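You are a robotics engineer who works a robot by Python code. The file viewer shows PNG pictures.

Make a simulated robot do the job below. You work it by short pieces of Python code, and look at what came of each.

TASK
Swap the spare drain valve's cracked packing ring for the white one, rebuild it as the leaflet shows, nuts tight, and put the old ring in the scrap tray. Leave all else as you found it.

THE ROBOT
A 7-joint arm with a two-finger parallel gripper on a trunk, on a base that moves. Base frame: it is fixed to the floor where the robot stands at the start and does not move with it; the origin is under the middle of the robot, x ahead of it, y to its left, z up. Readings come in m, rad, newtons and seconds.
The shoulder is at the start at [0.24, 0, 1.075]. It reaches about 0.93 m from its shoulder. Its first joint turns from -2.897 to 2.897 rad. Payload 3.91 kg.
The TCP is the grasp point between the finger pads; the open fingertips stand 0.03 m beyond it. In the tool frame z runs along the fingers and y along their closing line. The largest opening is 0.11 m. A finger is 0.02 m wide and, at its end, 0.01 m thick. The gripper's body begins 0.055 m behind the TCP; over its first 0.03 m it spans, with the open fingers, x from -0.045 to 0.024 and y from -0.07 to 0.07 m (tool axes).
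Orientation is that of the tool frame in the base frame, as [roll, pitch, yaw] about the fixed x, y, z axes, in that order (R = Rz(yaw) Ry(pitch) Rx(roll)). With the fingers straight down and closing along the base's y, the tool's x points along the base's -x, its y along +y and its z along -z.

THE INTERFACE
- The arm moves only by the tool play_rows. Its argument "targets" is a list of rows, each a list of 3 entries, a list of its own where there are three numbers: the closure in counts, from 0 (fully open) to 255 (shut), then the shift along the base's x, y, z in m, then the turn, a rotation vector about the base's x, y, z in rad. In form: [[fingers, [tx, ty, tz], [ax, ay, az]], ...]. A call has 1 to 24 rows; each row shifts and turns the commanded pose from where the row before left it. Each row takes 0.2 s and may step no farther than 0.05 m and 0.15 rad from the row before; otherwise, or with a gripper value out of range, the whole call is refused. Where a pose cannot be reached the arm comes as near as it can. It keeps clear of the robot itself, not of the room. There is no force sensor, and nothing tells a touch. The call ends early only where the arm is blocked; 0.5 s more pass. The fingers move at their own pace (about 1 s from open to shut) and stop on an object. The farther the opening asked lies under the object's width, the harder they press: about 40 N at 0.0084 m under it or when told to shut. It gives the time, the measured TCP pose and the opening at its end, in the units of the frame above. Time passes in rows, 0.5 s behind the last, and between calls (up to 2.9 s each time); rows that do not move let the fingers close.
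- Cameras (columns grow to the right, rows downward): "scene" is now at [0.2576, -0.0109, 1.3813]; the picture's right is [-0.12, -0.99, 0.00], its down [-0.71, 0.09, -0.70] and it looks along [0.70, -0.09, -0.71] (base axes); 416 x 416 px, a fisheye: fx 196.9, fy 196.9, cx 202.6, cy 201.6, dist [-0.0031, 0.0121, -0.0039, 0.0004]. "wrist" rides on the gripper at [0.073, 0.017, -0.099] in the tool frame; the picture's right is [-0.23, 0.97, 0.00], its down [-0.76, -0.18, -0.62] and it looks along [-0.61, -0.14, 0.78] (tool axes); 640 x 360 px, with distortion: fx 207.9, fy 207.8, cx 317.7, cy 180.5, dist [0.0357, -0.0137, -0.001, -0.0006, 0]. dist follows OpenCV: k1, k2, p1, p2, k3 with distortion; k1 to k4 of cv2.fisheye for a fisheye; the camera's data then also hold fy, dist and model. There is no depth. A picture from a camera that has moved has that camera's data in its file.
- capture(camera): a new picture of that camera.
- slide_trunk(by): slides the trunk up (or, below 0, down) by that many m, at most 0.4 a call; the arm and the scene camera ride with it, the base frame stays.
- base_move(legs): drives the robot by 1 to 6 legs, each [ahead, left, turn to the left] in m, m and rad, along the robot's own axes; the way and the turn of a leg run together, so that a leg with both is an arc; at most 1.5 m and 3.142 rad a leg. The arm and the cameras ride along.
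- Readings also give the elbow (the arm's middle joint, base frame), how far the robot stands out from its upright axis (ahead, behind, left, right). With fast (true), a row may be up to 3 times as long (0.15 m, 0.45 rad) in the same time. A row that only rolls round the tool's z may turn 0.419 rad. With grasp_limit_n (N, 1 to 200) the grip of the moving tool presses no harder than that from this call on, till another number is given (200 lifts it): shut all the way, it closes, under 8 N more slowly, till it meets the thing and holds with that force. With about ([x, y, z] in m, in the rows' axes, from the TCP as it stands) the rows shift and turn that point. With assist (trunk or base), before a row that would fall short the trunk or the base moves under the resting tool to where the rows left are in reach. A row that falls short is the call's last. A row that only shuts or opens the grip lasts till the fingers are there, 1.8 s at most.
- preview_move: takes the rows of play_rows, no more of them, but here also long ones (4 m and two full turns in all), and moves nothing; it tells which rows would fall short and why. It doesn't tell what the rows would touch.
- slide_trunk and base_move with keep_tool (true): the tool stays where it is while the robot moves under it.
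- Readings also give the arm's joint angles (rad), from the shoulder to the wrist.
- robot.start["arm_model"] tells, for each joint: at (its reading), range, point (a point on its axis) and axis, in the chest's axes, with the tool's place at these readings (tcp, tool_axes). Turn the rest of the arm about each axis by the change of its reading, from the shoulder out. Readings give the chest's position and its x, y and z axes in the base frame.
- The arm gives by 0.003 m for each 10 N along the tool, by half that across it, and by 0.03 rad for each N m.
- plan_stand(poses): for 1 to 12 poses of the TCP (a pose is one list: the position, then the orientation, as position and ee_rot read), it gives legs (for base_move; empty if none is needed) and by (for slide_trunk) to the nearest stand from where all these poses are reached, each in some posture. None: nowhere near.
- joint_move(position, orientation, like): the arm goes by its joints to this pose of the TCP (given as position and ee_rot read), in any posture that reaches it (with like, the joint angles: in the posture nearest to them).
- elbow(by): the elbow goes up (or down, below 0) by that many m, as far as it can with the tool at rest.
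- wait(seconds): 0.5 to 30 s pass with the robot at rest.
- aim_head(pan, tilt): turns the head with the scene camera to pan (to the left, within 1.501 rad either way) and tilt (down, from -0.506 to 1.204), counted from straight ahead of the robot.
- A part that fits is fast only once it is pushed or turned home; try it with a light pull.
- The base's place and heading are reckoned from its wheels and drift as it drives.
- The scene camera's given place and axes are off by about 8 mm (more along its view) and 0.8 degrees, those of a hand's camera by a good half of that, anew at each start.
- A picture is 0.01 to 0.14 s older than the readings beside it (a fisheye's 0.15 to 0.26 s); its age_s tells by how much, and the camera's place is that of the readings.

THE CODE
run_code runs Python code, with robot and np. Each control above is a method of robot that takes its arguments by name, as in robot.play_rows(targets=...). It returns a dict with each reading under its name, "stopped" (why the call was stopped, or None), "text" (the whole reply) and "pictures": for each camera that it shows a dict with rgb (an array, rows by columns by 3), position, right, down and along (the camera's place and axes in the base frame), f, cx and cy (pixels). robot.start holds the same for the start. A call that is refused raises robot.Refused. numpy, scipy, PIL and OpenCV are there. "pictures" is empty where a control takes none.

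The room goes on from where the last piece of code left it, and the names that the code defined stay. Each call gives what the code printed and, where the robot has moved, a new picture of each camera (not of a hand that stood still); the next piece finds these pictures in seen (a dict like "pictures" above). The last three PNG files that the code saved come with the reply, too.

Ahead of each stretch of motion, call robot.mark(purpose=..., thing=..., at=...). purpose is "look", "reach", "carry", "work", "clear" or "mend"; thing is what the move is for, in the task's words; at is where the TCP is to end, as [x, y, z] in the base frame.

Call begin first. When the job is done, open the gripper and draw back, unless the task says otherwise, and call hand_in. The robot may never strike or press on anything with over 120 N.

Request:
begin()

```text
The code runs in /workdir/runs/start0.
time_s: 0.0
position: [0.4685, -0.3484, 1.1405]
ee_rot: [3.141, 0.0, -3.141]
grip_width: 0.1101
joint angles: [0.005, 1.894, 1.086, 1.824, 1.108, 1.927, 1.148]
elbow: [0.5748, -0.0312, 1.2046]
trunk travel left (down, up): [-0.59, 0.092]
robot x, y, heading: [0.0019, 0.0033, -0.004]
stands out: [0.648, 0.34, 0.34, 0.418]
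chest position: [0.1391, 0.0001, 1.0749]
chest axes: [[1.0, 0.0, 0.0], [0.0, 1.0, 0.0], [0.0, 0.0, 1.0]]
head pan, tilt: [-0.124, 0.792]
at 0 s; pictures: scene, wrist
```

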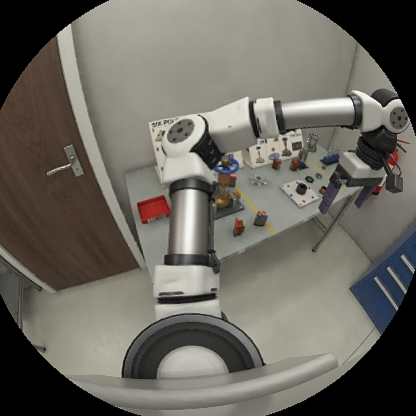

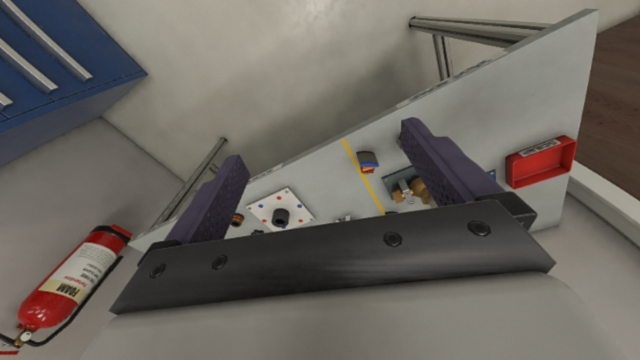

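```python
import numpy as np, cv2
from PIL import Image
print(robot.start.keys())
print(robot.start['text'])
print(robot.start['arm_model'])
for k,v in robot.start['pictures'].items():
    print(k,{a:(b if a!='rgb' else b.shape) for a,b in v.items()})
def up(img,box,s,name):
    x0,y0,x1,y1=box
    im=Image.fromarray(img[y0:y1,x0:x1]).resize((int((x1-x0)*s),int((y1-y0)*s)),Image.BICUBIC); im.save(name)
up(robot.start['pictures']['scene']['rgb'],(120,100,380,280),4.5,'a.png')
up(robot.start['pictures']['wrist']['rgb'],(200,100,600,260),3,'b.png')
```

```text
dict_keys(['stopped', 'text', 'time_s', 'position', 'ee_rot', 'grip_width', 'joint angles', 'elbow', 'trunk travel left (down, up)', 'robot x, y, heading', 'stands out', 'chest position', 'chest axes', 'head pan, tilt', 'pictures', 'arm_model'])
time_s: 0.0
position: [0.4685, -0.3484, 1.1405]
ee_rot: [3.141, 0.0, -3.141]
grip_width: 0.1101
joint angles: [0.005, 1.894, 1.086, 1.824, 1.108, 1.927, 1.148]
elbow: [0.5748, -0.0312, 1.2046]
trunk travel left (down, up): [-0.59, 0.092]
robot x, y, heading: [0.0019, 0.0033, -0.004]
stands out: [0.648, 0.34, 0.34, 0.418]
chest position: [0.1391, 0.0001, 1.0749]
chest axes: [[1.0, 0.0, 0.0], [0.0, 1.0, 0.0], [0.0, 0.0, 1.0]]
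head pan, tilt: [-0.124, 0.792]
{'at': [0.00436, 1.89386, 1.08577, 1.82457, 1.10863, 1.92667, 1.14773], 'range': [[-2.86234, 2.86234], [-1.15192, 2.16421], [-2.56563, 2.56563], [0.03491, 2.56563], [-2.86234, 2.86234], [-2.00713, 2.00713], [-3.00197, 3.00197]], 'point': [[0.1, 0.0, 0.1], [0.1, 0.0, 0.0], [0.2024, -0.0005, 0.0343], [0.436, -0.0327, 0.1299], [0.4227, -0.1391, 0.1848], [0.3284, -0.3483, 0.27], [0.3284, -0.3483, 0.2]], 'axis': [[0.0, 0.0, -1.0], [-0.0044, -1.0, 0.0], [0.9483, -0.0042, 0.3175], [0.2788, -0.4675, -0.8389], [-0.3852, -0.8546, 0.3482], [0.9117, -0.4108, 0.0004], [0.0004, 0.0, -1.0]], 'slides': [False, False, False, False, False, False, False], 'tcp': [0.3285, -0.3483, 0.065], 'tool_axes': [[-1.0, 0.0002, -0.0004], [0.0002, 1.0, 0.0], [0.0004, 0.0, -1.0]]}
scene {'position': array([ 0.2576, -0.0109,  1.3813]), 'right': array([-0.1236, -0.9923,  0.    ]), 'down': array([-0.7065,  0.088 , -0.7023]), 'along': array([ 0.6969, -0.0868, -0.7119]), 'f': 196.9, 'cx': 202.6, 'cy': 201.6, 'fy': 196.9, 'dist': array([-0.0031,  0.0121, -0.0039,  0.0004]), 'model': 'fisheye', 'age_s': 0.179, 'rgb': (416, 416, 3)}
wrist {'position': array([ 0.3949, -0.3299,  1.2391]), 'right': array([ 2.277e-01,  9.737e-01, -2.000e-04]), 'down': array([ 0.7617, -0.1779,  0.623 ]), 'along': array([ 0.6066, -0.142 , -0.7822]), 'f': 207.9, 'cx': 317.7, 'cy': 180.5, 'fy': 207.8, 'dist': array([ 0.0357, -0.0137, -0.001 , -0.0006,  0.    ]), 'model': 'radial', 'age_s': 0.027, 'rgb': (360, 640, 3)}
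at 0 s; pictures: a.png, b.png
```

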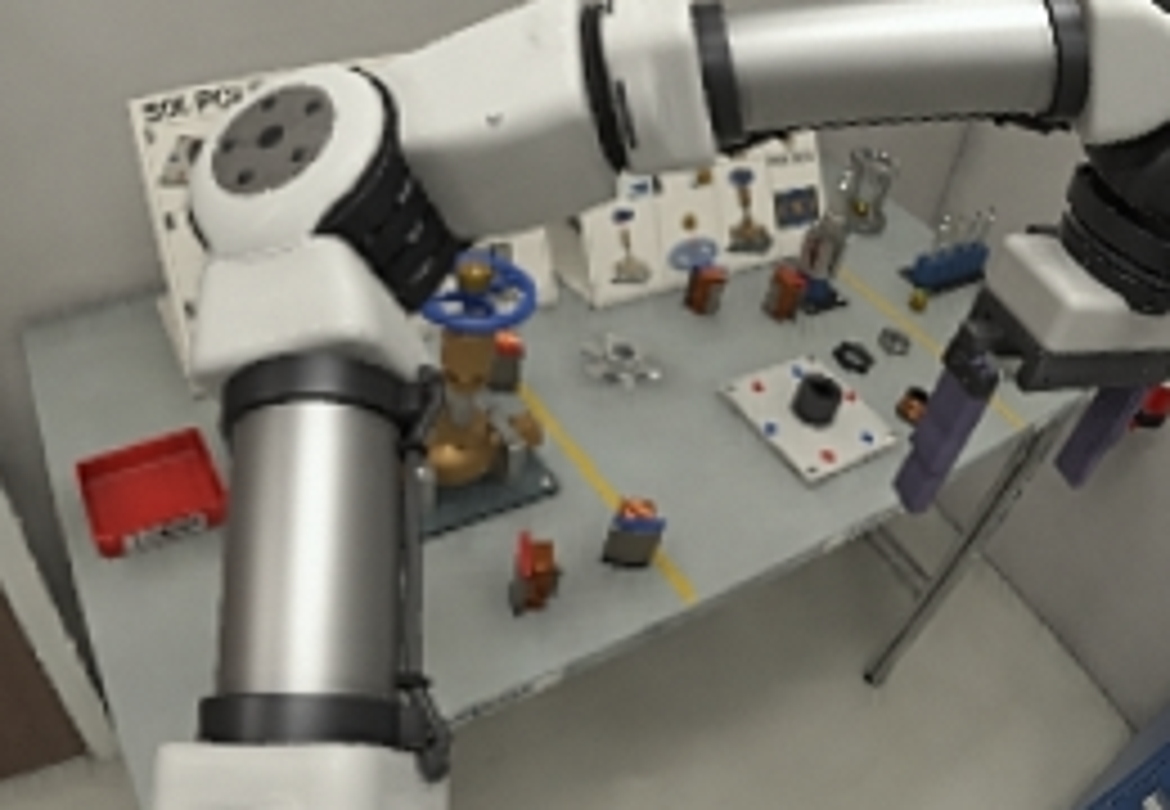

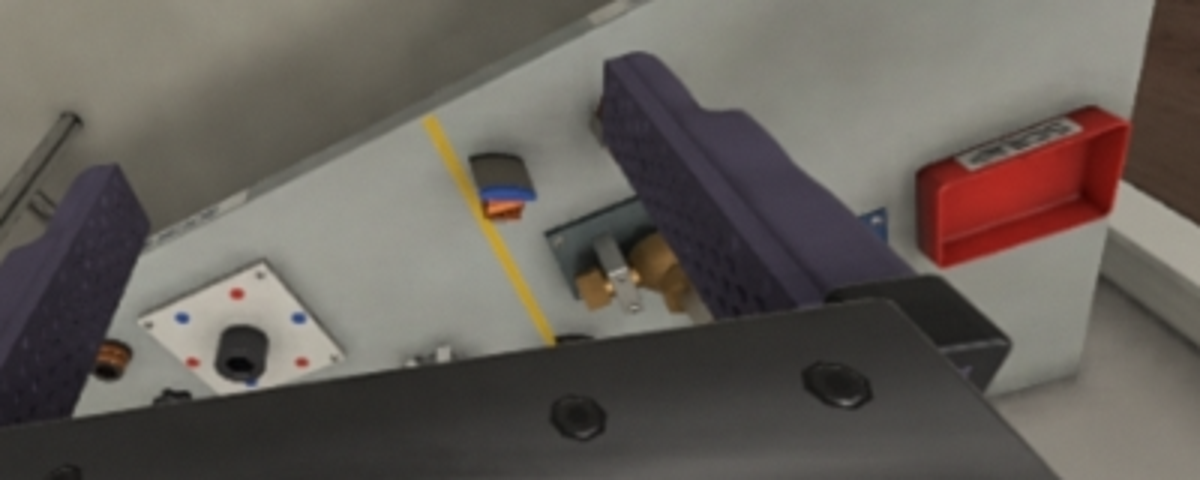

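```python
from scipy.spatial.transform import Rotation as Rot
def ray(p,u,v):
    K=np.array([[p['f'],0,p['cx']],[0,p.get('fy',p['f']),p['cy']],[0,0,1.]])
    pt=np.array([[[u,v]]],float)
    if p.get('model')=='fisheye':
        x=(u-p['cx'])/p['f']; y=(v-p['cy'])/p['fy']; rd=np.hypot(x,y); k=p['dist']; th=rd
        for i in range(20):
            th=rd/(1+k[0]*th**2+k[1]*th**4+k[2]*th**6+k[3]*th**8)
        d=np.array([np.sin(th)*x/max(rd,1e-9),np.sin(th)*y/max(rd,1e-9),np.cos(th)])
    else:
        n=cv2.undistortPointsIter(pt,K,np.array(p['dist'],float),None,None,(3,50,1e-9))[0,0]; d=np.array([n[0],n[1],1.])
    d=d[0]*p['right']+d[1]*p['down']+d[2]*p['along']
    return np.array(p['position'],float),d/np.linalg.norm(d)
def proj(p,X):
    X=np.atleast_2d(X)-p['position']
    c=np.stack([X@p['right'],X@p['down'],X@p['along']],1)
    if p.get('model')=='fisheye':
        r=np.hypot(c[:,0],c[:,1]); th=np.arctan2(r,c[:,2]); k=p['dist']
        td=th*(1+k[0]*th**2+k[1]*th**4+k[2]*th**6+k[3]*th**8)
        return np.stack([p['cx']+p['f']*td*c[:,0]/r,p['cy']+p['fy']*td*c[:,1]/r],1)
    K=np.array([[p['f'],0,p['cx']],[0,p.get('fy',p['f']),p['cy']],[0,0,1.]])
    return cv2.projectPoints(c,np.zeros(3),np.zeros(3),K,np.array(p['dist'],float))[0][:,0]
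def onz(p,u,v,z):
    o,d=ray(p,u,v); return o+d*(z-o[2])/d[2]
def tri(obs):
    A=np.zeros((3,3));b=np.zeros(3);rs=[]
    for p,u,v in obs:
        o,d=ray(p,u,v); M=np.eye(3)-np.outer(d,d); A+=M;b+=M@o;rs.append((o,M))
    X=np.linalg.solve(A,b)
    return X,[float(np.linalg.norm(M@(X-o))) for o,M in rs]
np.set_printoptions(precision=4,suppress=True)
S0=robot.start['pictures']['scene'];W0=robot.start['pictures']['wrist']
sa=lambda x,y:(120+(x+.5)/4.5-.5,100+(y+.5)/4.5-.5)
wb=lambda x,y:(200+(x+.5)/3-.5,100+(y+.5)/3-.5)
for n,a,b in [('yellow end',(692,600),(428,118)),('plate corner',(812,484),(263,260)),('plate c2',(719,392),(346,357)),('valve plate corner',(558,488),(545,233)),('red dot',(827,456),(237,294))]:
    print(n,tri([(S0,*sa(*a)),(W0,*wb(*b))]))
```

```text
yellow end (array([ 0.6297, -0.3256,  0.7988]), [0.0007053440338337317, 0.000705344033833856])
plate corner (array([ 0.7283, -0.4914,  0.8122]), [0.0010349452161249272, 0.0010349452161247106])
plate c2 (array([ 0.8721, -0.4502,  0.8089]), [0.0010807553825244874, 0.001080755382524407])
valve plate corner (array([ 0.7654, -0.2422,  0.8012]), [0.002177438606048594, 0.0021774386060485237])
red dot (array([ 0.7631, -0.5288,  0.811 ]), [0.000774690468894768, 0.0007746904688946215])
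at 0 s; pictures: none, as the robot has not moved
```

```python
def topdown(p,z,x0,x1,y0,y1,res=0.001,name=None,grid=0.1):
    xs=np.arange(x1,x0,-res); ys=np.arange(y1,y0,-res)
    X,Y=np.meshgrid(xs,ys,indexing='ij')
    P=np.stack([X.ravel(),Y.ravel(),np.full(X.size,z)],1)
    uv=proj(p,P).astype(np.float32).reshape(X.shape+(2,))
    im=cv2.remap(p['rgb'],uv[...,0],uv[...,1],cv2.INTER_CUBIC).copy()
    if grid:
        for x in np.arange(np.ceil(x0/grid)*grid,x1,grid):
            r=int(round((x1-x)/res)); cv2.line(im,(0,r),(12,r),(255,0,255),1); cv2.putText(im,'%.3f'%x,(14,r+4),0,0.4,(255,0,255),1)
            for y in np.arange(np.ceil(y0/grid)*grid,y1,grid):
                c=int(round((y1-y)/res)); cv2.drawMarker(im,(c,r),(255,0,255),0,5)
        for y in np.arange(np.ceil(y0/grid)*grid,y1,grid):
            c=int(round((y1-y)/res)); cv2.putText(im,'%.3f'%y,(c-18,12),0,0.4,(255,0,255),1)
    if name: Image.fromarray(im).save(name)
    return im
topdown(S0,0.80,0.4,1.4,-1.1,0.4,0.00125,'a.png');
```

```text
at 0 s; pictures: a.png
```

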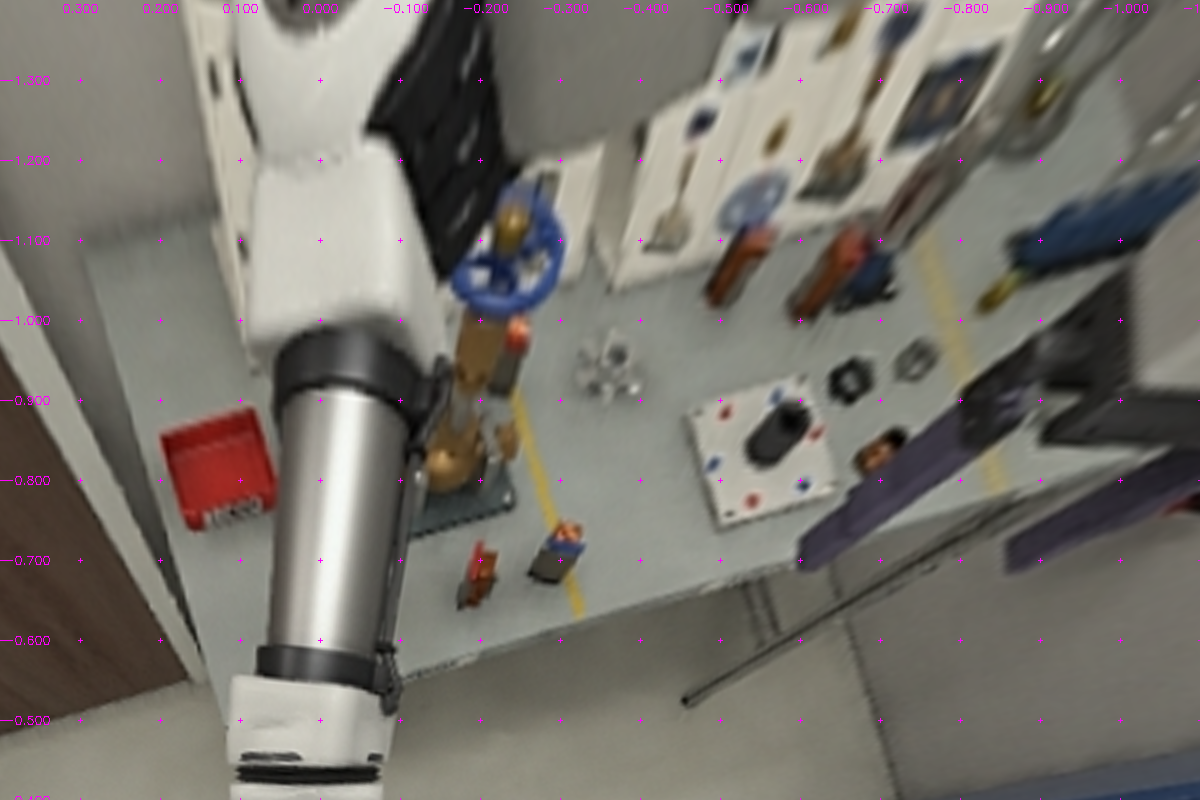

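```python
AM=robot.start['arm_model']
def fk(q,chest=None):
    T=np.eye(4); pts=[]
    for i in range(7):
        a=np.array(AM['axis'][i]);a=a/np.linalg.norm(a);p=np.array(AM['point'][i])
        pts.append(T[:3,:3]@p+T[:3,3])
        R=Rot.from_rotvec(a*(q[i]-AM['at'][i])).as_matrix()
        Ti=np.eye(4);Ti[:3,:3]=R;Ti[:3,3]=p-R@p;T=T@Ti
    tcp=T[:3,:3]@np.array(AM['tcp'])+T[:3,3]; Rt=T[:3,:3]@np.array(AM['tool_axes']).T
    return tcp,Rt,np.array(pts)
last=robot.start
def RR(r): return Rot.from_euler('xyz',r['ee_rot']).as_matrix()
cmdp=np.array(last['position'],float); cmdR=RR(last); cmdg=0
RD=np.diag([-1.,1,-1])
def Rz(a): return Rot.from_rotvec([0,0,a]).as_matrix()
def Ry(a): return Rot.from_rotvec([0,a,0]).as_matrix()
def Rx(a): return Rot.from_rotvec([a,0,0]).as_matrix()
def ori(yaw,tilt=0): return Rz(yaw)@Ry(-tilt)@RD   # tilt>0: fingers lean forward
def seg(p0,R0,p1,R1,g0,g1,v=0.04,w=0.12,nmin=1,ease=True):
    d=p1-p0; rv=Rot.from_matrix(R1@R0.T).as_rotvec()
    n=max(nmin,int(np.ceil(max(np.linalg.norm(d)/v,np.linalg.norm(rv)/w)-1e-6)),1)
    if ease and n>=3:
        wts=np.array([0.5]+[1]*(n-1)+[0.5])
    else: wts=np.ones(n)
    wts=wts/wts.sum(); cs=np.cumsum(wts)
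    return [[int(round(g0+(g1-g0)*c)),list(map(float,d*k)),list(map(float,rv*k))] for k,c in zip(wts,cs)]
def show(r):
    print('t',r['time_s'],'pos',r['position'],'rot',r['ee_rot'],'w',r['grip_width'],'stop',r['stopped'],'\n  q',r['joint angles'],'elbow',r['elbow'],'chest',r['chest position'])
def play(rows,**kw):
    global cmdp,cmdR,cmdg,last
    for i in range(0,len(rows),24):
        ch=rows[i:i+24]
        r=robot.play_rows(targets=ch,**kw); last=r
        for g,t,a in ch:
            cmdp=cmdp+np.array(t); cmdR=Rot.from_rotvec(a).as_matrix()@cmdR; cmdg=g
        if r['stopped']:
            print('STOPPED',r['text']); cmdp=np.array(r['position'],float); cmdR=RR(r); break
    show(r); print('  err mm',(np.array(r['position'])-cmdp)*1000,'rot err',Rot.from_matrix(RR(r)@cmdR.T).as_rotvec())
    return r
def path(wps):
    rows=[];p,R,g=cmdp.copy(),cmdR.copy(),cmdg
    for w in wps:
        p1=np.array(w.get('p',p),float);R1=w.get('R',R);g1=w.get('g',g)
        rows+=seg(p,R,p1,R1,g,g1,w.get('v',0.04),w.get('w',0.12),w.get('n',1),w.get('ease',True))
        p,R,g=p1,R1,g1
    return rows
CAM=np.array([0.073,0.017,-0.099])
R1=ori(0.15,0.72); cam=np.array([0.83,-0.60,1.04]); p1=cam-R1@CAM; print(p1)
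rows=path([dict(p=p1,R=R1)]); print(len(rows))
print(robot.preview_move(targets=rows)['text'])
print(fk(last['joint angles']))
```

```text
[ 0.9514 -0.5989  1.0137]
15
would fall short: row 11, 12, 13, 14, 15 (row 11: the arm is stretched; short by 0.036 m and 0.052 rad; no clear posture reaches the last pose from here; it does with the base 0.141 m ahead and -0.141 to the left; with assist the robot looks for a place from which the rows are in reach)
(array([ 0.3283, -0.3484,  0.065 ]), array([[-1.    ,  0.0008, -0.0001],
       [ 0.0008,  1.    ,  0.0006],
       [ 0.0001,  0.0006, -1.    ]]), array([[ 0.1   ,  0.    ,  0.1   ],
       [ 0.1   ,  0.    ,  0.    ],
       [ 0.2024, -0.0006,  0.0343],
       [ 0.436 , -0.0329,  0.1299],
       [ 0.4227, -0.1393,  0.1848],
       [ 0.3284, -0.3485,  0.27  ],
       [ 0.3283, -0.3485,  0.2   ]]))
at 0 s; pictures: scene, wrist
```

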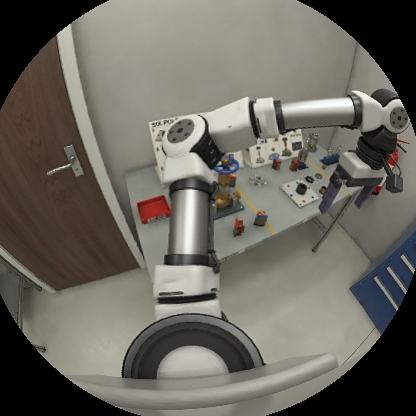

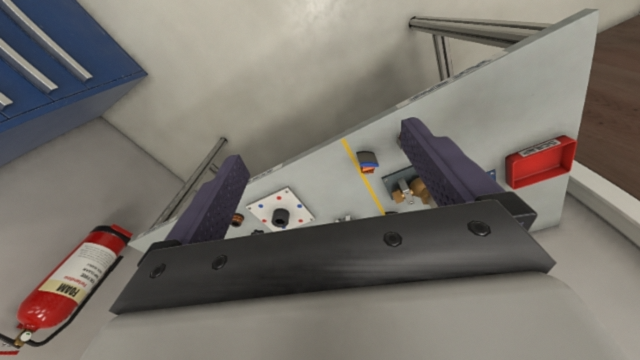

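```python
WR=np.array([[-0.2277,0.9737,0.0002],[-0.7617,-0.1779,-0.623],[-0.6066,-0.142,0.7822]])
WR=(cmdR.T@np.array([W0['right'],W0['down'],W0['along']]).T).T
CAM=cmdR.T@(W0['position']-cmdp); print(WR,CAM)
def wcam(p,R):
    d=dict(W0); d['position']=p+R@CAM; d['right'],d['down'],d['along']=[R@a for a in WR]; return d
leaf=np.array([[1.04,-0.37,0.8],[1.16,-0.77,0.8],[1.11,-0.35,1.05],[1.23,-0.75,1.05]])
R1=ori(-0.30,0.95); wr=np.array([0.77,-0.46,1.12]); p1=wr+0.205*R1[:,2]
print(p1,wcam(p1,R1)['position'],proj(wcam(p1,R1),leaf))
rows=path([dict(p=p1,R=R1)]); print(len(rows))
print(robot.preview_move(targets=rows)['text'])
```

```text
[[-0.2283  0.9736  0.0008]
 [-0.7616 -0.178  -0.6231]
 [-0.6065 -0.1428  0.7821]] [ 0.0736  0.0186 -0.0986]
[ 0.9293 -0.5093  1.0008] [ 0.8173 -0.4552  0.9982] [[ 489.9615 -125.4061]
 [ 233.4181   90.8663]
 [ 533.3605  181.8958]
 [ 283.7535  200.6448]]
14
every row is in reach
at 0 s; pictures: scene, wrist
```

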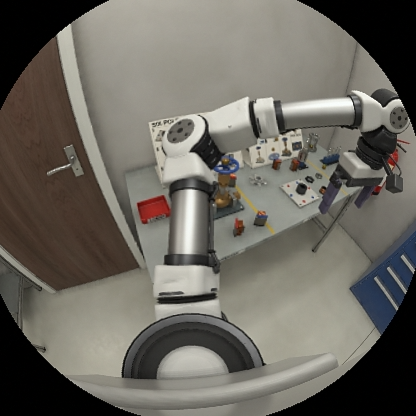

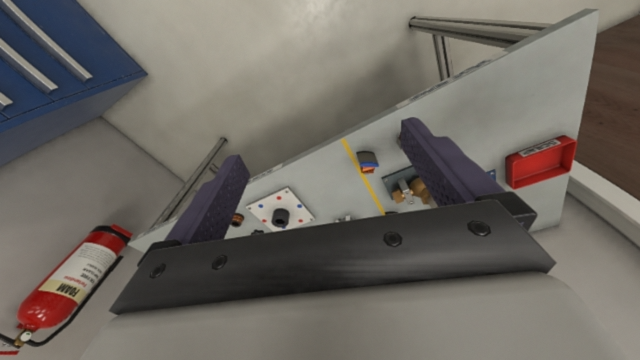

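```python
mask=np.ones((360,640),np.uint8)
cv2.fillPoly(mask,[np.array([(0,360),(108,312),(150,240),(225,155),(242,152),(252,178),(226,238),(436,208),(398,145),(402,115),(418,116),(450,138),(540,212),(560,265),(640,350),(640,360)])],0)
def vis(c,P):
    uv=proj(c,P); z=(P-c['position'])@c['along']; ok=(z>0.02)&(uv[:,0]>5)&(uv[:,0]<635)&(uv[:,1]>3)&(uv[:,1]<355)
    o=np.zeros(len(P),bool); ii=np.where(ok)[0]; o[ii]=mask[uv[ii,1].astype(int),uv[ii,0].astype(int)]>0
    return o,uv
print(onz(S0,*sa(597,303),0.8),onz(S0,*sa(826,240),0.8))
o,d=ray(S0,*sa(815,130)); print([o+d*t for t in (1.15,1.2,1.25,1.3)])
leaf=np.array([[1.04,-0.37,0.8],[1.17,-0.79,0.8],[1.10,-0.35,1.0],[1.23,-0.77,1.0]])
LP=np.array([leaf[0]*(1-a)*(1-b)+leaf[1]*a*(1-b)+leaf[2]*(1-a)*b+leaf[3]*a*b for a in np.linspace(0,1,12) for b in np.linspace(0,1,7)])
best=[]
for az in np.arange(-1.0,-0.5,0.05):
  for wz in (1.08,1.12,1.16,1.2):
    h=np.sqrt(0.70**2-(wz-1.075)**2); wr=np.array([0.24+h*np.cos(az),h*np.sin(az),wz])
    for yaw in np.arange(-0.5,0.5,0.1):
      for tilt in np.arange(0.4,1.0,0.08):
        R=ori(yaw,tilt);p=wr+0.205*R[:,2]
        if p[2]<0.94: continue
        c=wcam(p,R);o,uv=vis(c,LP)
        dist=np.linalg.norm(LP-c['position'],axis=1)
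        nrm=np.array([-0.92,-0.28,0.28]); cs=((c['position']-LP)@nrm)/dist
        best.append((o.mean()**4*np.mean(np.sqrt(cs/dist**2)*o),o.mean(),az,wz,yaw,tilt,p,dist.mean()))
best.sort(key=lambda x:-x[0])
for b in best[:6]: print(b)
```

```text
[ 1.0468 -0.3705  0.8   ] [ 1.1819 -0.7759  0.8   ]
[array([ 1.1255, -0.6598,  0.9964]), array([ 1.1632, -0.6881,  0.9796]), array([ 1.2009, -0.7163,  0.9629]), array([ 1.2387, -0.7445,  0.9462])]
(np.float64(1.9561642996963442), np.float64(0.9880952380952381), np.float64(-0.8499999999999999), 1.16, np.float64(0.3999999999999998), np.float64(0.9600000000000001), array([ 0.8532, -0.4566,  1.0424]), np.float64(0.4562282642771502))
(np.float64(1.90470650765264), np.float64(0.9880952380952381), np.float64(-0.7999999999999998), 1.2, np.float64(0.3999999999999998), np.float64(0.8800000000000001), array([ 0.8654, -0.4325,  1.0694]), np.float64(0.46250961509088145))
(np.float64(1.8563545236617747), np.float64(1.0), np.float64(-0.95), 1.2, np.float64(0.3999999999999998), np.float64(0.9600000000000001), array([ 0.7953, -0.4948,  1.0824]), np.float64(0.5168952318666425))
(np.float64(1.8548007035240393), np.float64(0.9880952380952381), np.float64(-0.8499999999999999), 1.2, np.float64(0.3999999999999998), np.float64(0.8800000000000001), array([ 0.8401, -0.4559,  1.0694]), np.float64(0.4802593244172577))
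(np.float64(1.8132070117662593), np.float64(0.9880952380952381), np.float64(-0.8999999999999999), 1.2, np.float64(0.3999999999999998), np.float64(0.9600000000000001), array([ 0.8228, -0.4741,  1.0824]), np.float64(0.49431860059964644))
(np.float64(1.7918221765307736), np.float64(0.9761904761904762), np.float64(-0.8999999999999999), 1.16, np.float64(0.2999999999999998), np.float64(0.9600000000000001), array([ 0.8323, -0.4946,  1.0424]), np.float64(0.4740078115595927))
at 0 s; pictures: none, as the robot has not moved
```

```python
leaf=np.array([[1.045,-0.37,0.8],[1.18,-0.78,0.8],[1.10,-0.35,0.955],[1.24,-0.755,0.955]])
LP=np.array([leaf[0]*(1-a)*(1-b)+leaf[1]*a*(1-b)+leaf[2]*(1-a)*b+leaf[3]*a*b for a in np.linspace(0,1,12) for b in np.linspace(0,1,7)])
best=[]
for az in np.arange(-1.0,-0.5,0.05):
  for wz in (1.04,1.08,1.12,1.16):
    h=np.sqrt(0.715**2-(wz-1.075)**2); wr=np.array([0.24+h*np.cos(az),h*np.sin(az),wz])
    for yaw in np.arange(-0.5,0.5,0.1):
      for tilt in np.arange(0.4,1.1,0.08):
        R=ori(yaw,tilt);p=wr+0.205*R[:,2]
        if p[2]<0.94: continue
        c=wcam(p,R);o,uv=vis(c,LP)
        dist=np.linalg.norm(LP-c['position'],axis=1)
        nrm=np.array([-0.90,-0.28,0.33]); cs=((c['position']-LP)@nrm)/dist
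        best.append((round(o.mean()**3*np.mean(np.sqrt(cs/dist**2)*o),3),round(o.mean(),2),round(az,2),wz,round(yaw,2),round(tilt,2),p,round(dist.mean(),3)))
best.sort(key=lambda x:-x[0])
for b in best[:8]: print(*b)
```

```text
2.269 0.99 -0.8 1.08 0.3 1.04 [ 0.907  -0.4607  0.9762] 0.398
2.23 0.98 -0.75 1.08 0.3 1.04 [ 0.932  -0.4351  0.9762] 0.381
2.208 1.0 -0.75 1.16 0.4 0.88 [ 0.905  -0.4224  1.0294] 0.425
2.176 0.99 -0.8 1.12 0.3 0.96 [ 0.8976 -0.4623  1.0024] 0.416
2.154 0.99 -0.8 1.12 0.4 0.96 [ 0.8918 -0.4465  1.0024] 0.42
2.147 0.96 -0.7 1.08 0.3 0.96 [ 0.9473 -0.411   0.9624] 0.374
2.133 0.98 -0.75 1.12 0.3 0.96 [ 0.9226 -0.4368  1.0024] 0.399
2.106 1.0 -0.9 1.12 0.4 1.04 [ 0.8464 -0.4901  1.0162] 0.456
at 0 s; pictures: none, as the robot has not moved
```

```python
R1=ori(0.25,0.96); az=-0.78; h=0.712; wr=np.array([0.24+h*np.cos(az),h*np.sin(az),1.10]); p1=wr+0.205*R1[:,2]; print(p1)
rows=path([dict(p=p1,R=R1)])
pv=robot.preview_move(targets=rows)['text']; print(pv)
if 'every row' in pv:
    robot.mark(purpose='look',thing='leaflet',at=list(map(float,p1)))
    r=play(rows)
    W1=robot.capture(camera='wrist')['pictures']['wrist']; S1=robot.capture(camera='scene')['pictures']['scene']
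    Image.fromarray(W1['rgb'][::-1,::-1]).resize((1920,1080),Image.BICUBIC).save('a.png')
    up(S1['rgb'],(120,100,380,280),4.5,'b.png')
```

```text
[ 0.9089 -0.4592  0.9824]
every row is in reach
t 3.5 pos [0.9092, -0.4588, 0.9814] rot [3.135, 0.958, -2.902] w 0.1101 stop None 
  q [0.518, 1.695, 1.894, 0.546, 2.182, 1.302, 1.696] elbow [0.5336, -0.2086, 1.1059] chest [0.1403, 0.0002, 1.0743]
  err mm [ 0.316   0.3873 -1.0284] rot err [ 0.0032  0.0029 -0.005 ]
at 4 s; pictures: scene, wrist, a.png, b.png
```

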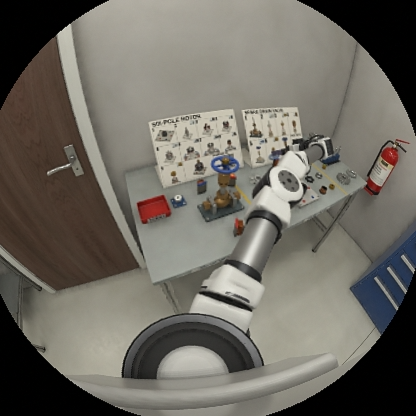

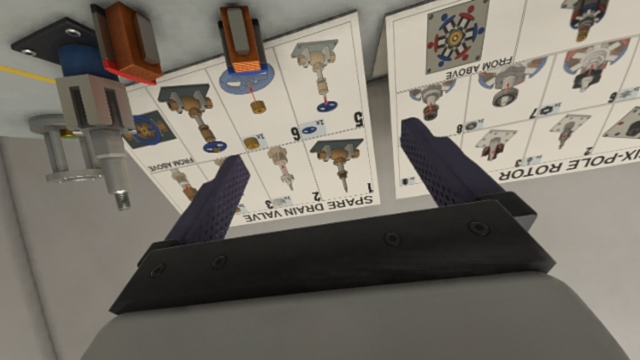

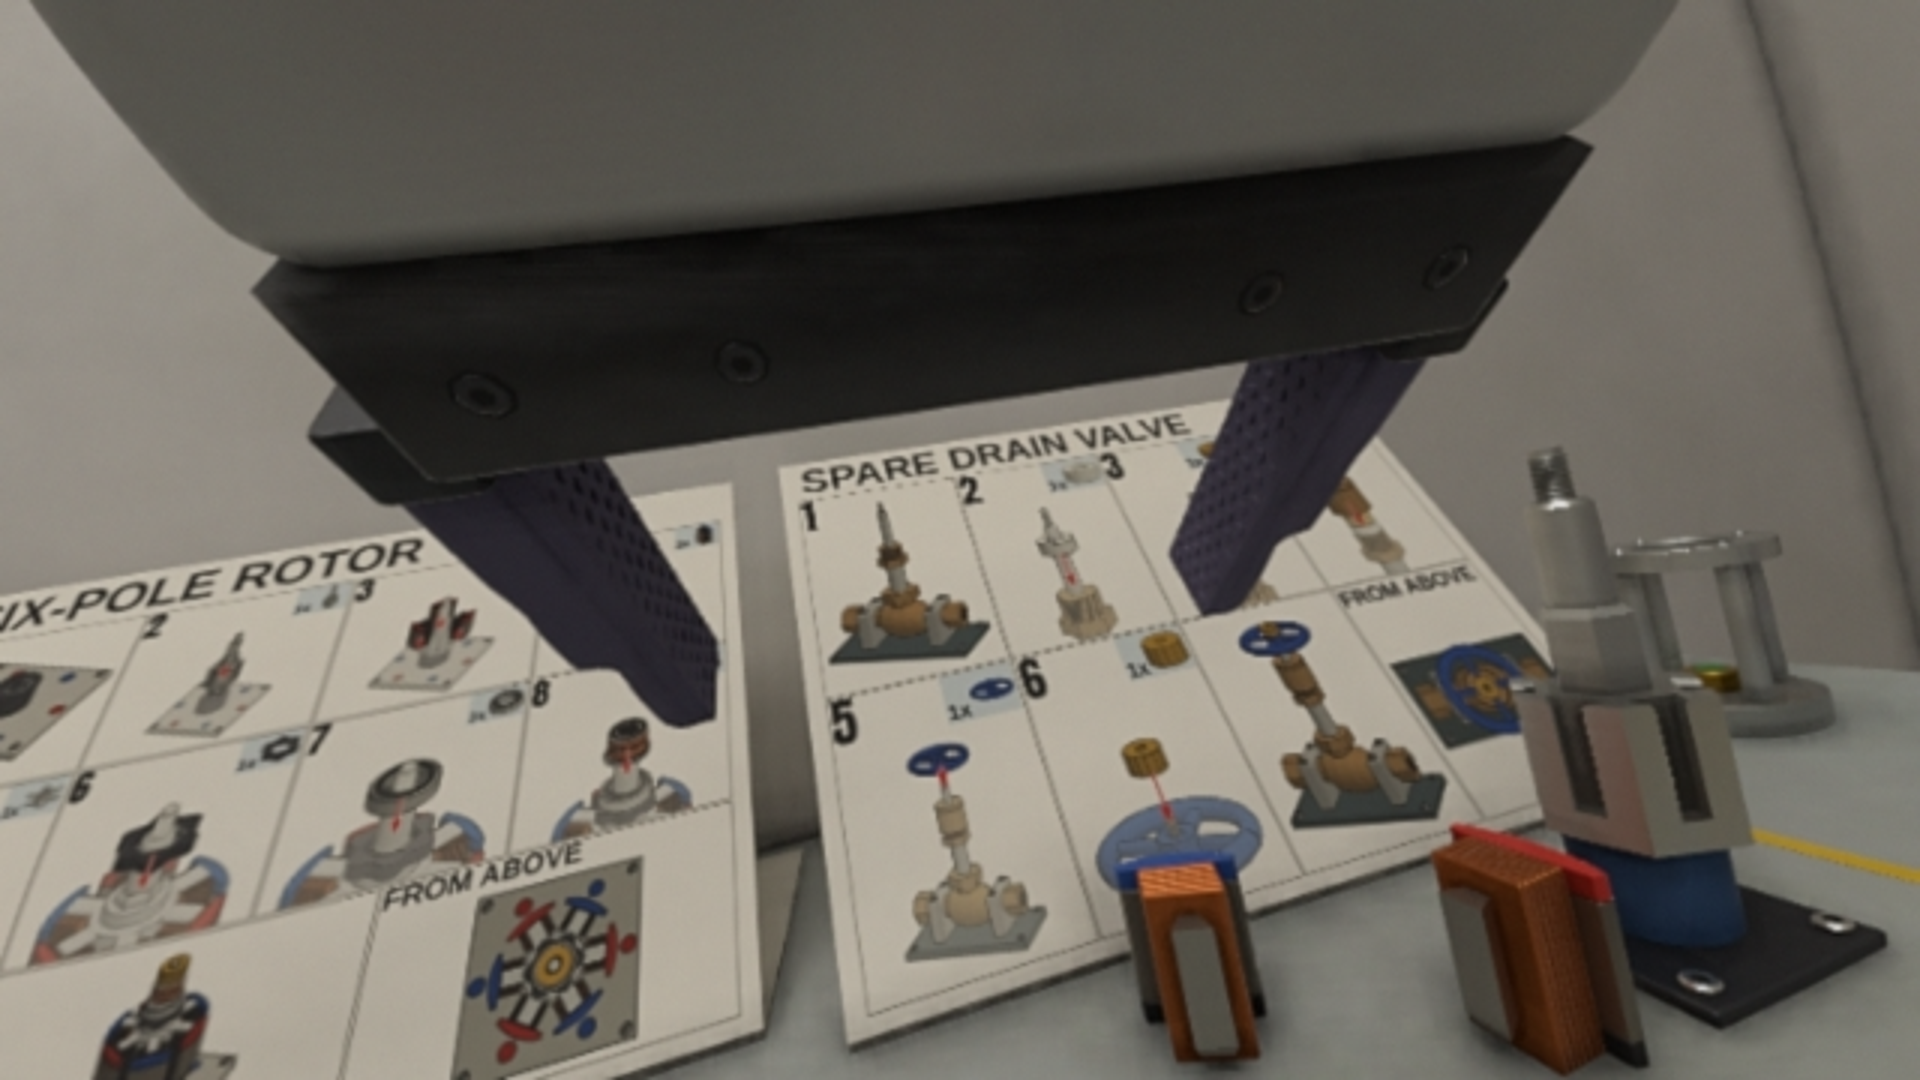

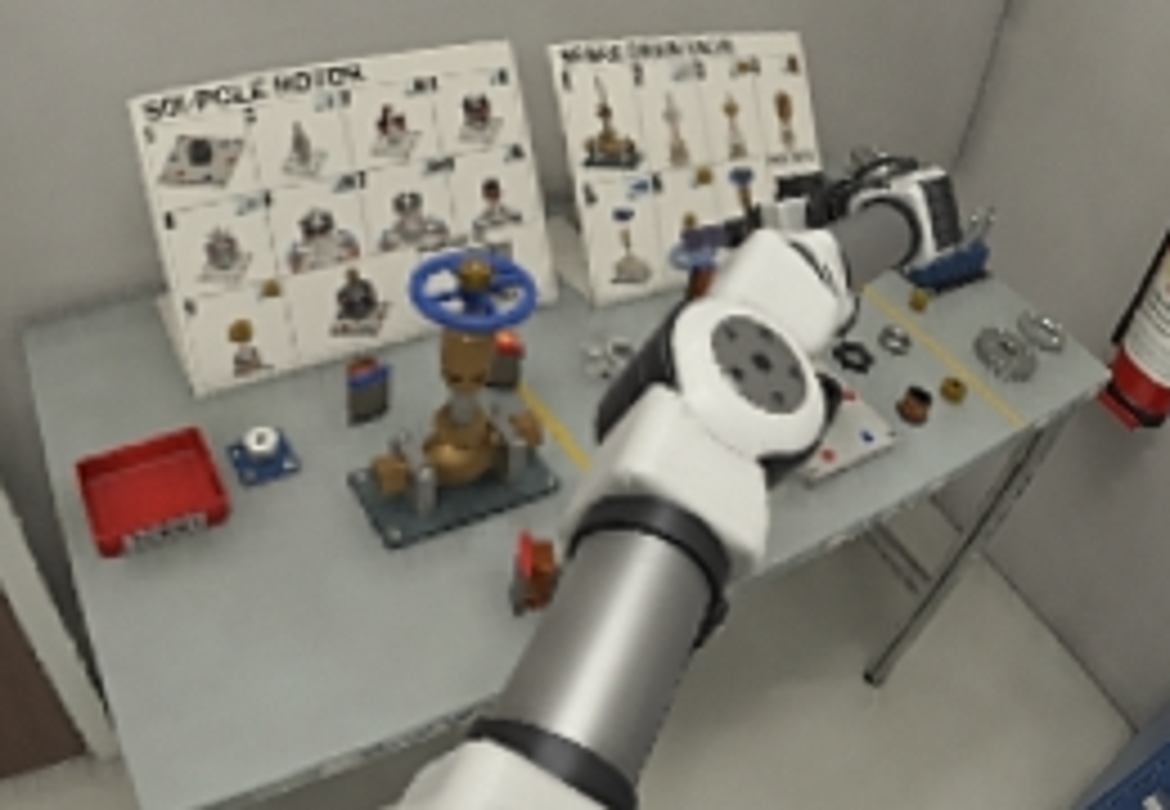

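```python
def persp(p,target,fov,size=1000,name=None,upv=(0,0,1),aspect=1.0):
    o=p['position']; a=np.array(target)-o; a/=np.linalg.norm(a); r=np.cross(a,upv); r/=np.linalg.norm(r); d=np.cross(a,r)
    W=int(size*aspect); f=size/2/np.tan(fov/2)
    U,V=np.meshgrid(np.arange(W)-(W-1)/2,np.arange(size)-(size-1)/2)
    P=o+a+U.reshape(-1,1)/f*r+V.reshape(-1,1)/f*d
    uv=proj(p,P).astype(np.float32).reshape(size,W,2)
    im=cv2.remap(p['rgb'],uv[...,0],uv[...,1],cv2.INTER_LANCZOS4)
    if name: Image.fromarray(im).save(name)
    return im,dict(position=o,right=r,down=d,along=a,f=f,fy=f,cx=(W-1)/2,cy=(size-1)/2,dist=np.zeros(5),rgb=im)
def plane(p,O,A,B,w,h,name=None):
    U,V=np.meshgrid(np.linspace(0,1,w),np.linspace(0,1,h))
    P=O+U.reshape(-1,1)*A+V.reshape(-1,1)*B
    uv=proj(p,P).astype(np.float32).reshape(h,w,2)
    im=cv2.remap(p['rgb'],uv[...,0],uv[...,1],cv2.INTER_LANCZOS4)
    if name: Image.fromarray(im).save(name)
    return im
fl=lambda x,y:(639-((x+.5)/3-.5),359-((y+.5)/3-.5))
TL,e=tri([(W1,*fl(779,466)),(S1,*sa(546,46))]); BL,e2=tri([(W1,*fl(850,1045)),(S1,*sa(595,305))]);print(TL,e,BL,e2)
A=np.array([0.135,-0.41,0]); 
plane(W1,TL,A,BL-TL,1700,1100,'a.png');
```

```text
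[ 1.1812 -0.3192  1.0644] [0.0013368087716678723, 0.0013368087716677955] [ 1.0366 -0.3641  0.8023] [0.0009911957030417956, 0.00099119570304181]
at 4 s; pictures: a.png
```

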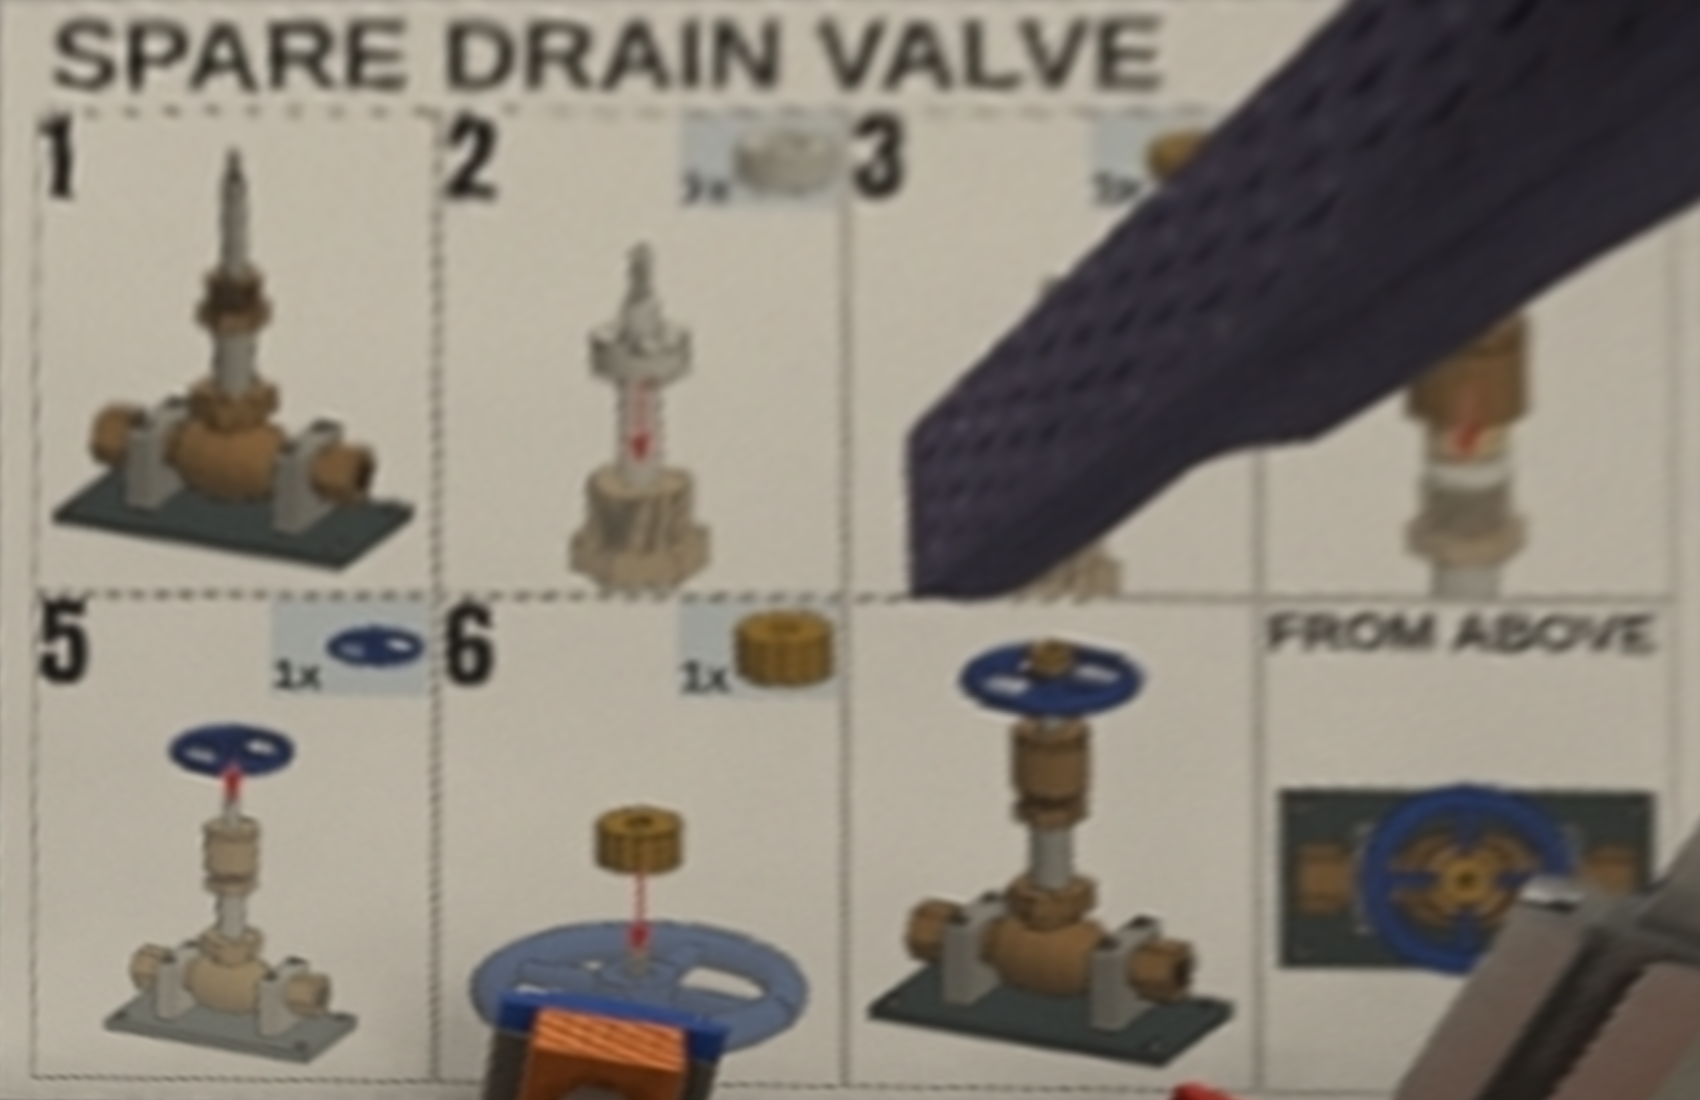

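```python
im,c=persp(S1,(0.81,-0.1,0.9),0.55,1100,'a.png',aspect=1.4)
cs=[onz(S1,*sa(*x),0.808) for x in [(347,478),(390,545),(558,485)]]; print(cs,(cs[0]+cs[2])/2)
vc=(cs[0]+cs[2])/2
o,d=ray(S1,*sa(475,265)); t=np.dot(vc[:2]-o[:2],d[:2])/np.dot(d[:2],d[:2]); print('nut top',o+t*d)
B=BL-TL
LP=np.array([TL+A*a+B*b for a in np.linspace(0.5,0.98,8) for b in np.linspace(0.1,0.55,7)])
best=[]
for az in np.arange(-0.85,-0.5,0.05):
  for wz in (1.12,1.16,1.2,1.24):
    h=np.sqrt(0.715**2-(wz-1.075)**2); wr=np.array([0.24+h*np.cos(az),h*np.sin(az),wz])
    for yaw in np.arange(-0.5,0.5,0.1):
      for tilt in np.arange(0.7,1.3,0.08):
        R=ori(yaw,tilt);p=wr+0.205*R[:,2]
        c=wcam(p,R);o,uv=vis(c,LP)
        dist=np.linalg.norm(LP-c['position'],axis=1)
        nrm=np.array([-0.83,-0.26,0.5]); cs=((c['position']-LP)@nrm)/dist
        best.append((round(o.mean()**3*np.mean(np.sqrt(cs/dist**2)*o),3),round(o.mean(),2),round(az,2),wz,round(yaw,2),round(tilt,2),p,round(dist.mean(),3)))
best.sort(key=lambda x:-x[0])
for b in best[:8]: print(*b)
```

```text
[array([ 0.7969, -0.0544,  0.808 ]), array([ 0.7163, -0.0819,  0.808 ]), array([ 0.7647, -0.2404,  0.808 ])] [ 0.7808 -0.1474  0.808 ]
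nut top [ 0.7802 -0.1493  1.0349]
2.042 1.0 -0.7 1.12 -0.3 1.26 [ 0.9722 -0.5174  1.0573] 0.413
2.04 1.0 -0.65 1.12 -0.4 1.26 [ 0.9878 -0.5079  1.0573] 0.403
2.039 1.0 -0.75 1.12 -0.3 1.26 [ 0.9486 -0.5441  1.0573] 0.425
2.019 1.0 -0.7 1.12 -0.4 1.18 [ 0.9604 -0.5335  1.0419] 0.418
2.014 1.0 -0.75 1.12 -0.2 1.26 [ 0.9534 -0.5252  1.0573] 0.427
2.011 1.0 -0.7 1.12 -0.2 1.26 [ 0.9771 -0.4985  1.0573] 0.416
2.008 1.0 -0.65 1.12 -0.3 1.26 [ 0.9945 -0.4895  1.0573] 0.406
2.007 1.0 -0.8 1.12 -0.3 1.26 [ 0.9236 -0.5696  1.0573] 0.44
at 4 s; pictures: a.png
```

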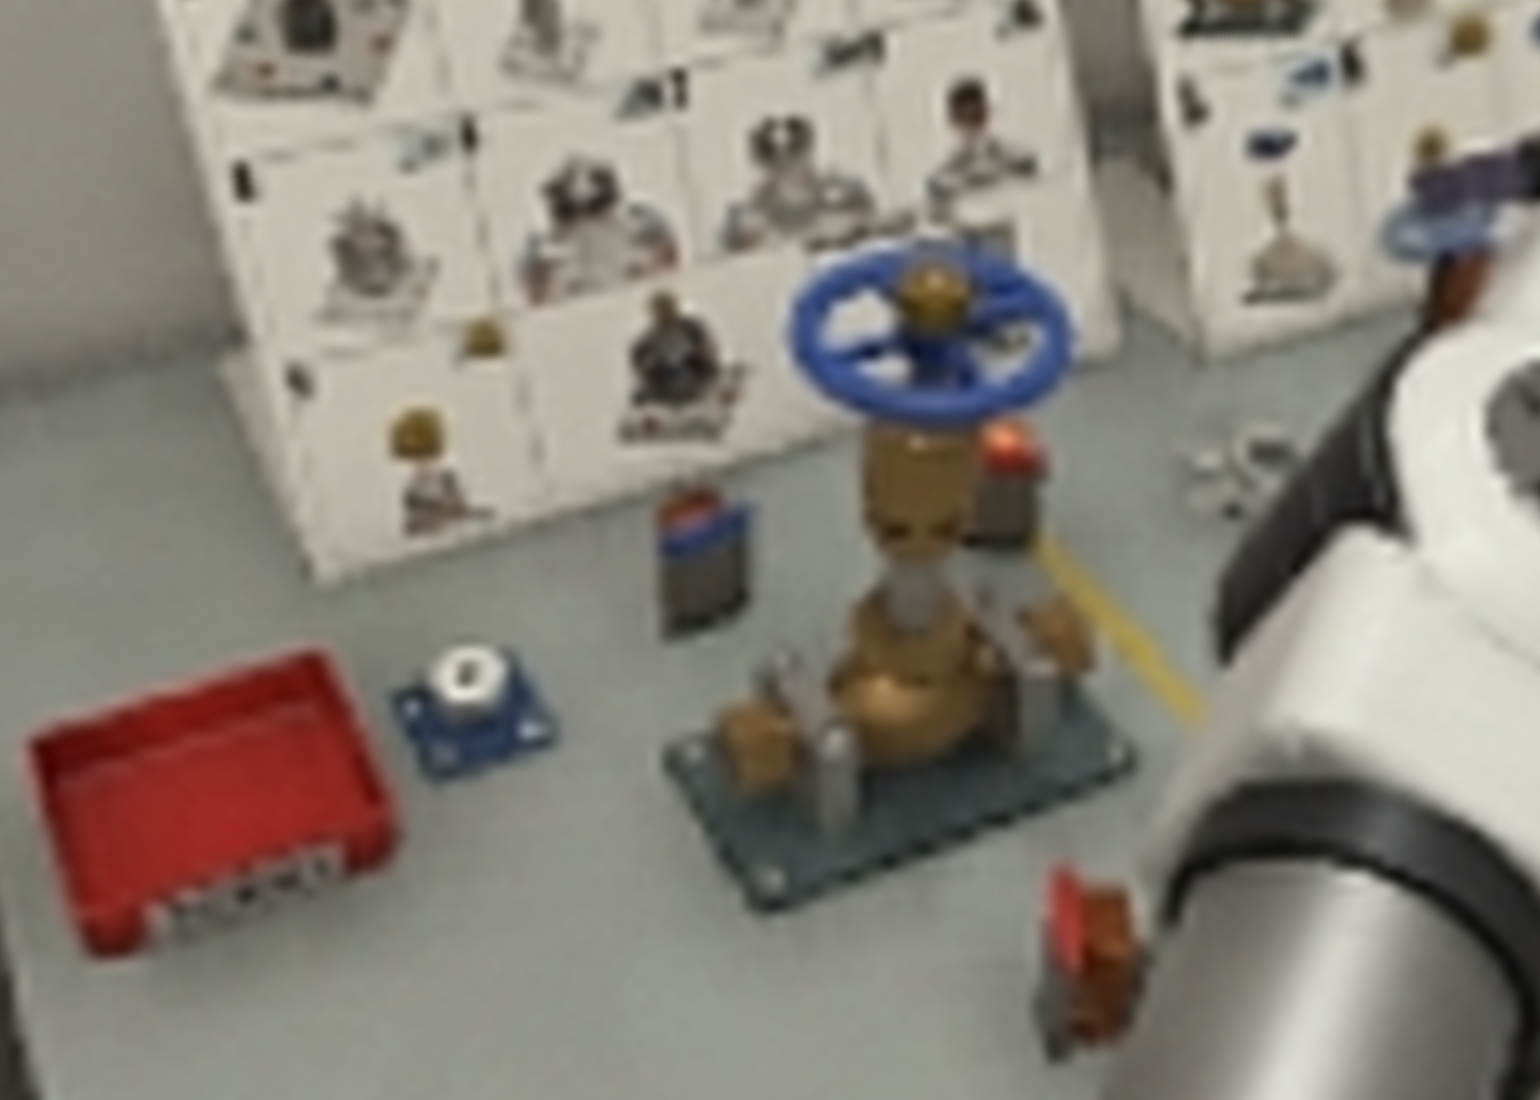

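```python
az=-0.66; wz=1.22; h=np.sqrt(0.712**2-(wz-1.075)**2); wr=np.array([0.24+h*np.cos(az),h*np.sin(az),wz])
R2=ori(-0.1,0.96); p2=wr+0.205*R2[:,2]
o,uv=vis(wcam(p2,R2),LP); print(p2,o.mean(),uv.min(0),uv.max(0))
rows=path([dict(p=p2,R=R2)])
pv=robot.preview_move(targets=rows)['text']; print(pv)
if 'every row' in pv and o.mean()>0.95:
    robot.mark(purpose='look',thing='leaflet',at=list(map(float,p2)))
    r=play(rows)
    W2=robot.capture(camera='wrist')['pictures']['wrist']; S2=robot.capture(camera='scene')['pictures']['scene']
    plane(W2,TL,A,BL-TL,1700,1100,'a.png');
```

```text
[ 0.9578 -0.4442  1.1024] 0.9642857142857143 [197.2026  69.5104] [301.9651 160.9738]
every row is in reach
t 5.0 pos [0.9579, -0.445, 1.1054] rot [3.141, 0.96, 3.039] w 0.1101 stop None 
  q [0.389, 1.84, 1.756, 0.539, 2.025, 1.077, 2.175] elbow [0.549, -0.1635, 1.1626] chest [0.1403, 0.0004, 1.0743]
  err mm [ 0.1178 -0.8437  2.9716] rot err [ 0.0003 -0.     -0.0021]
at 5 s; pictures: scene, wrist, a.png
```

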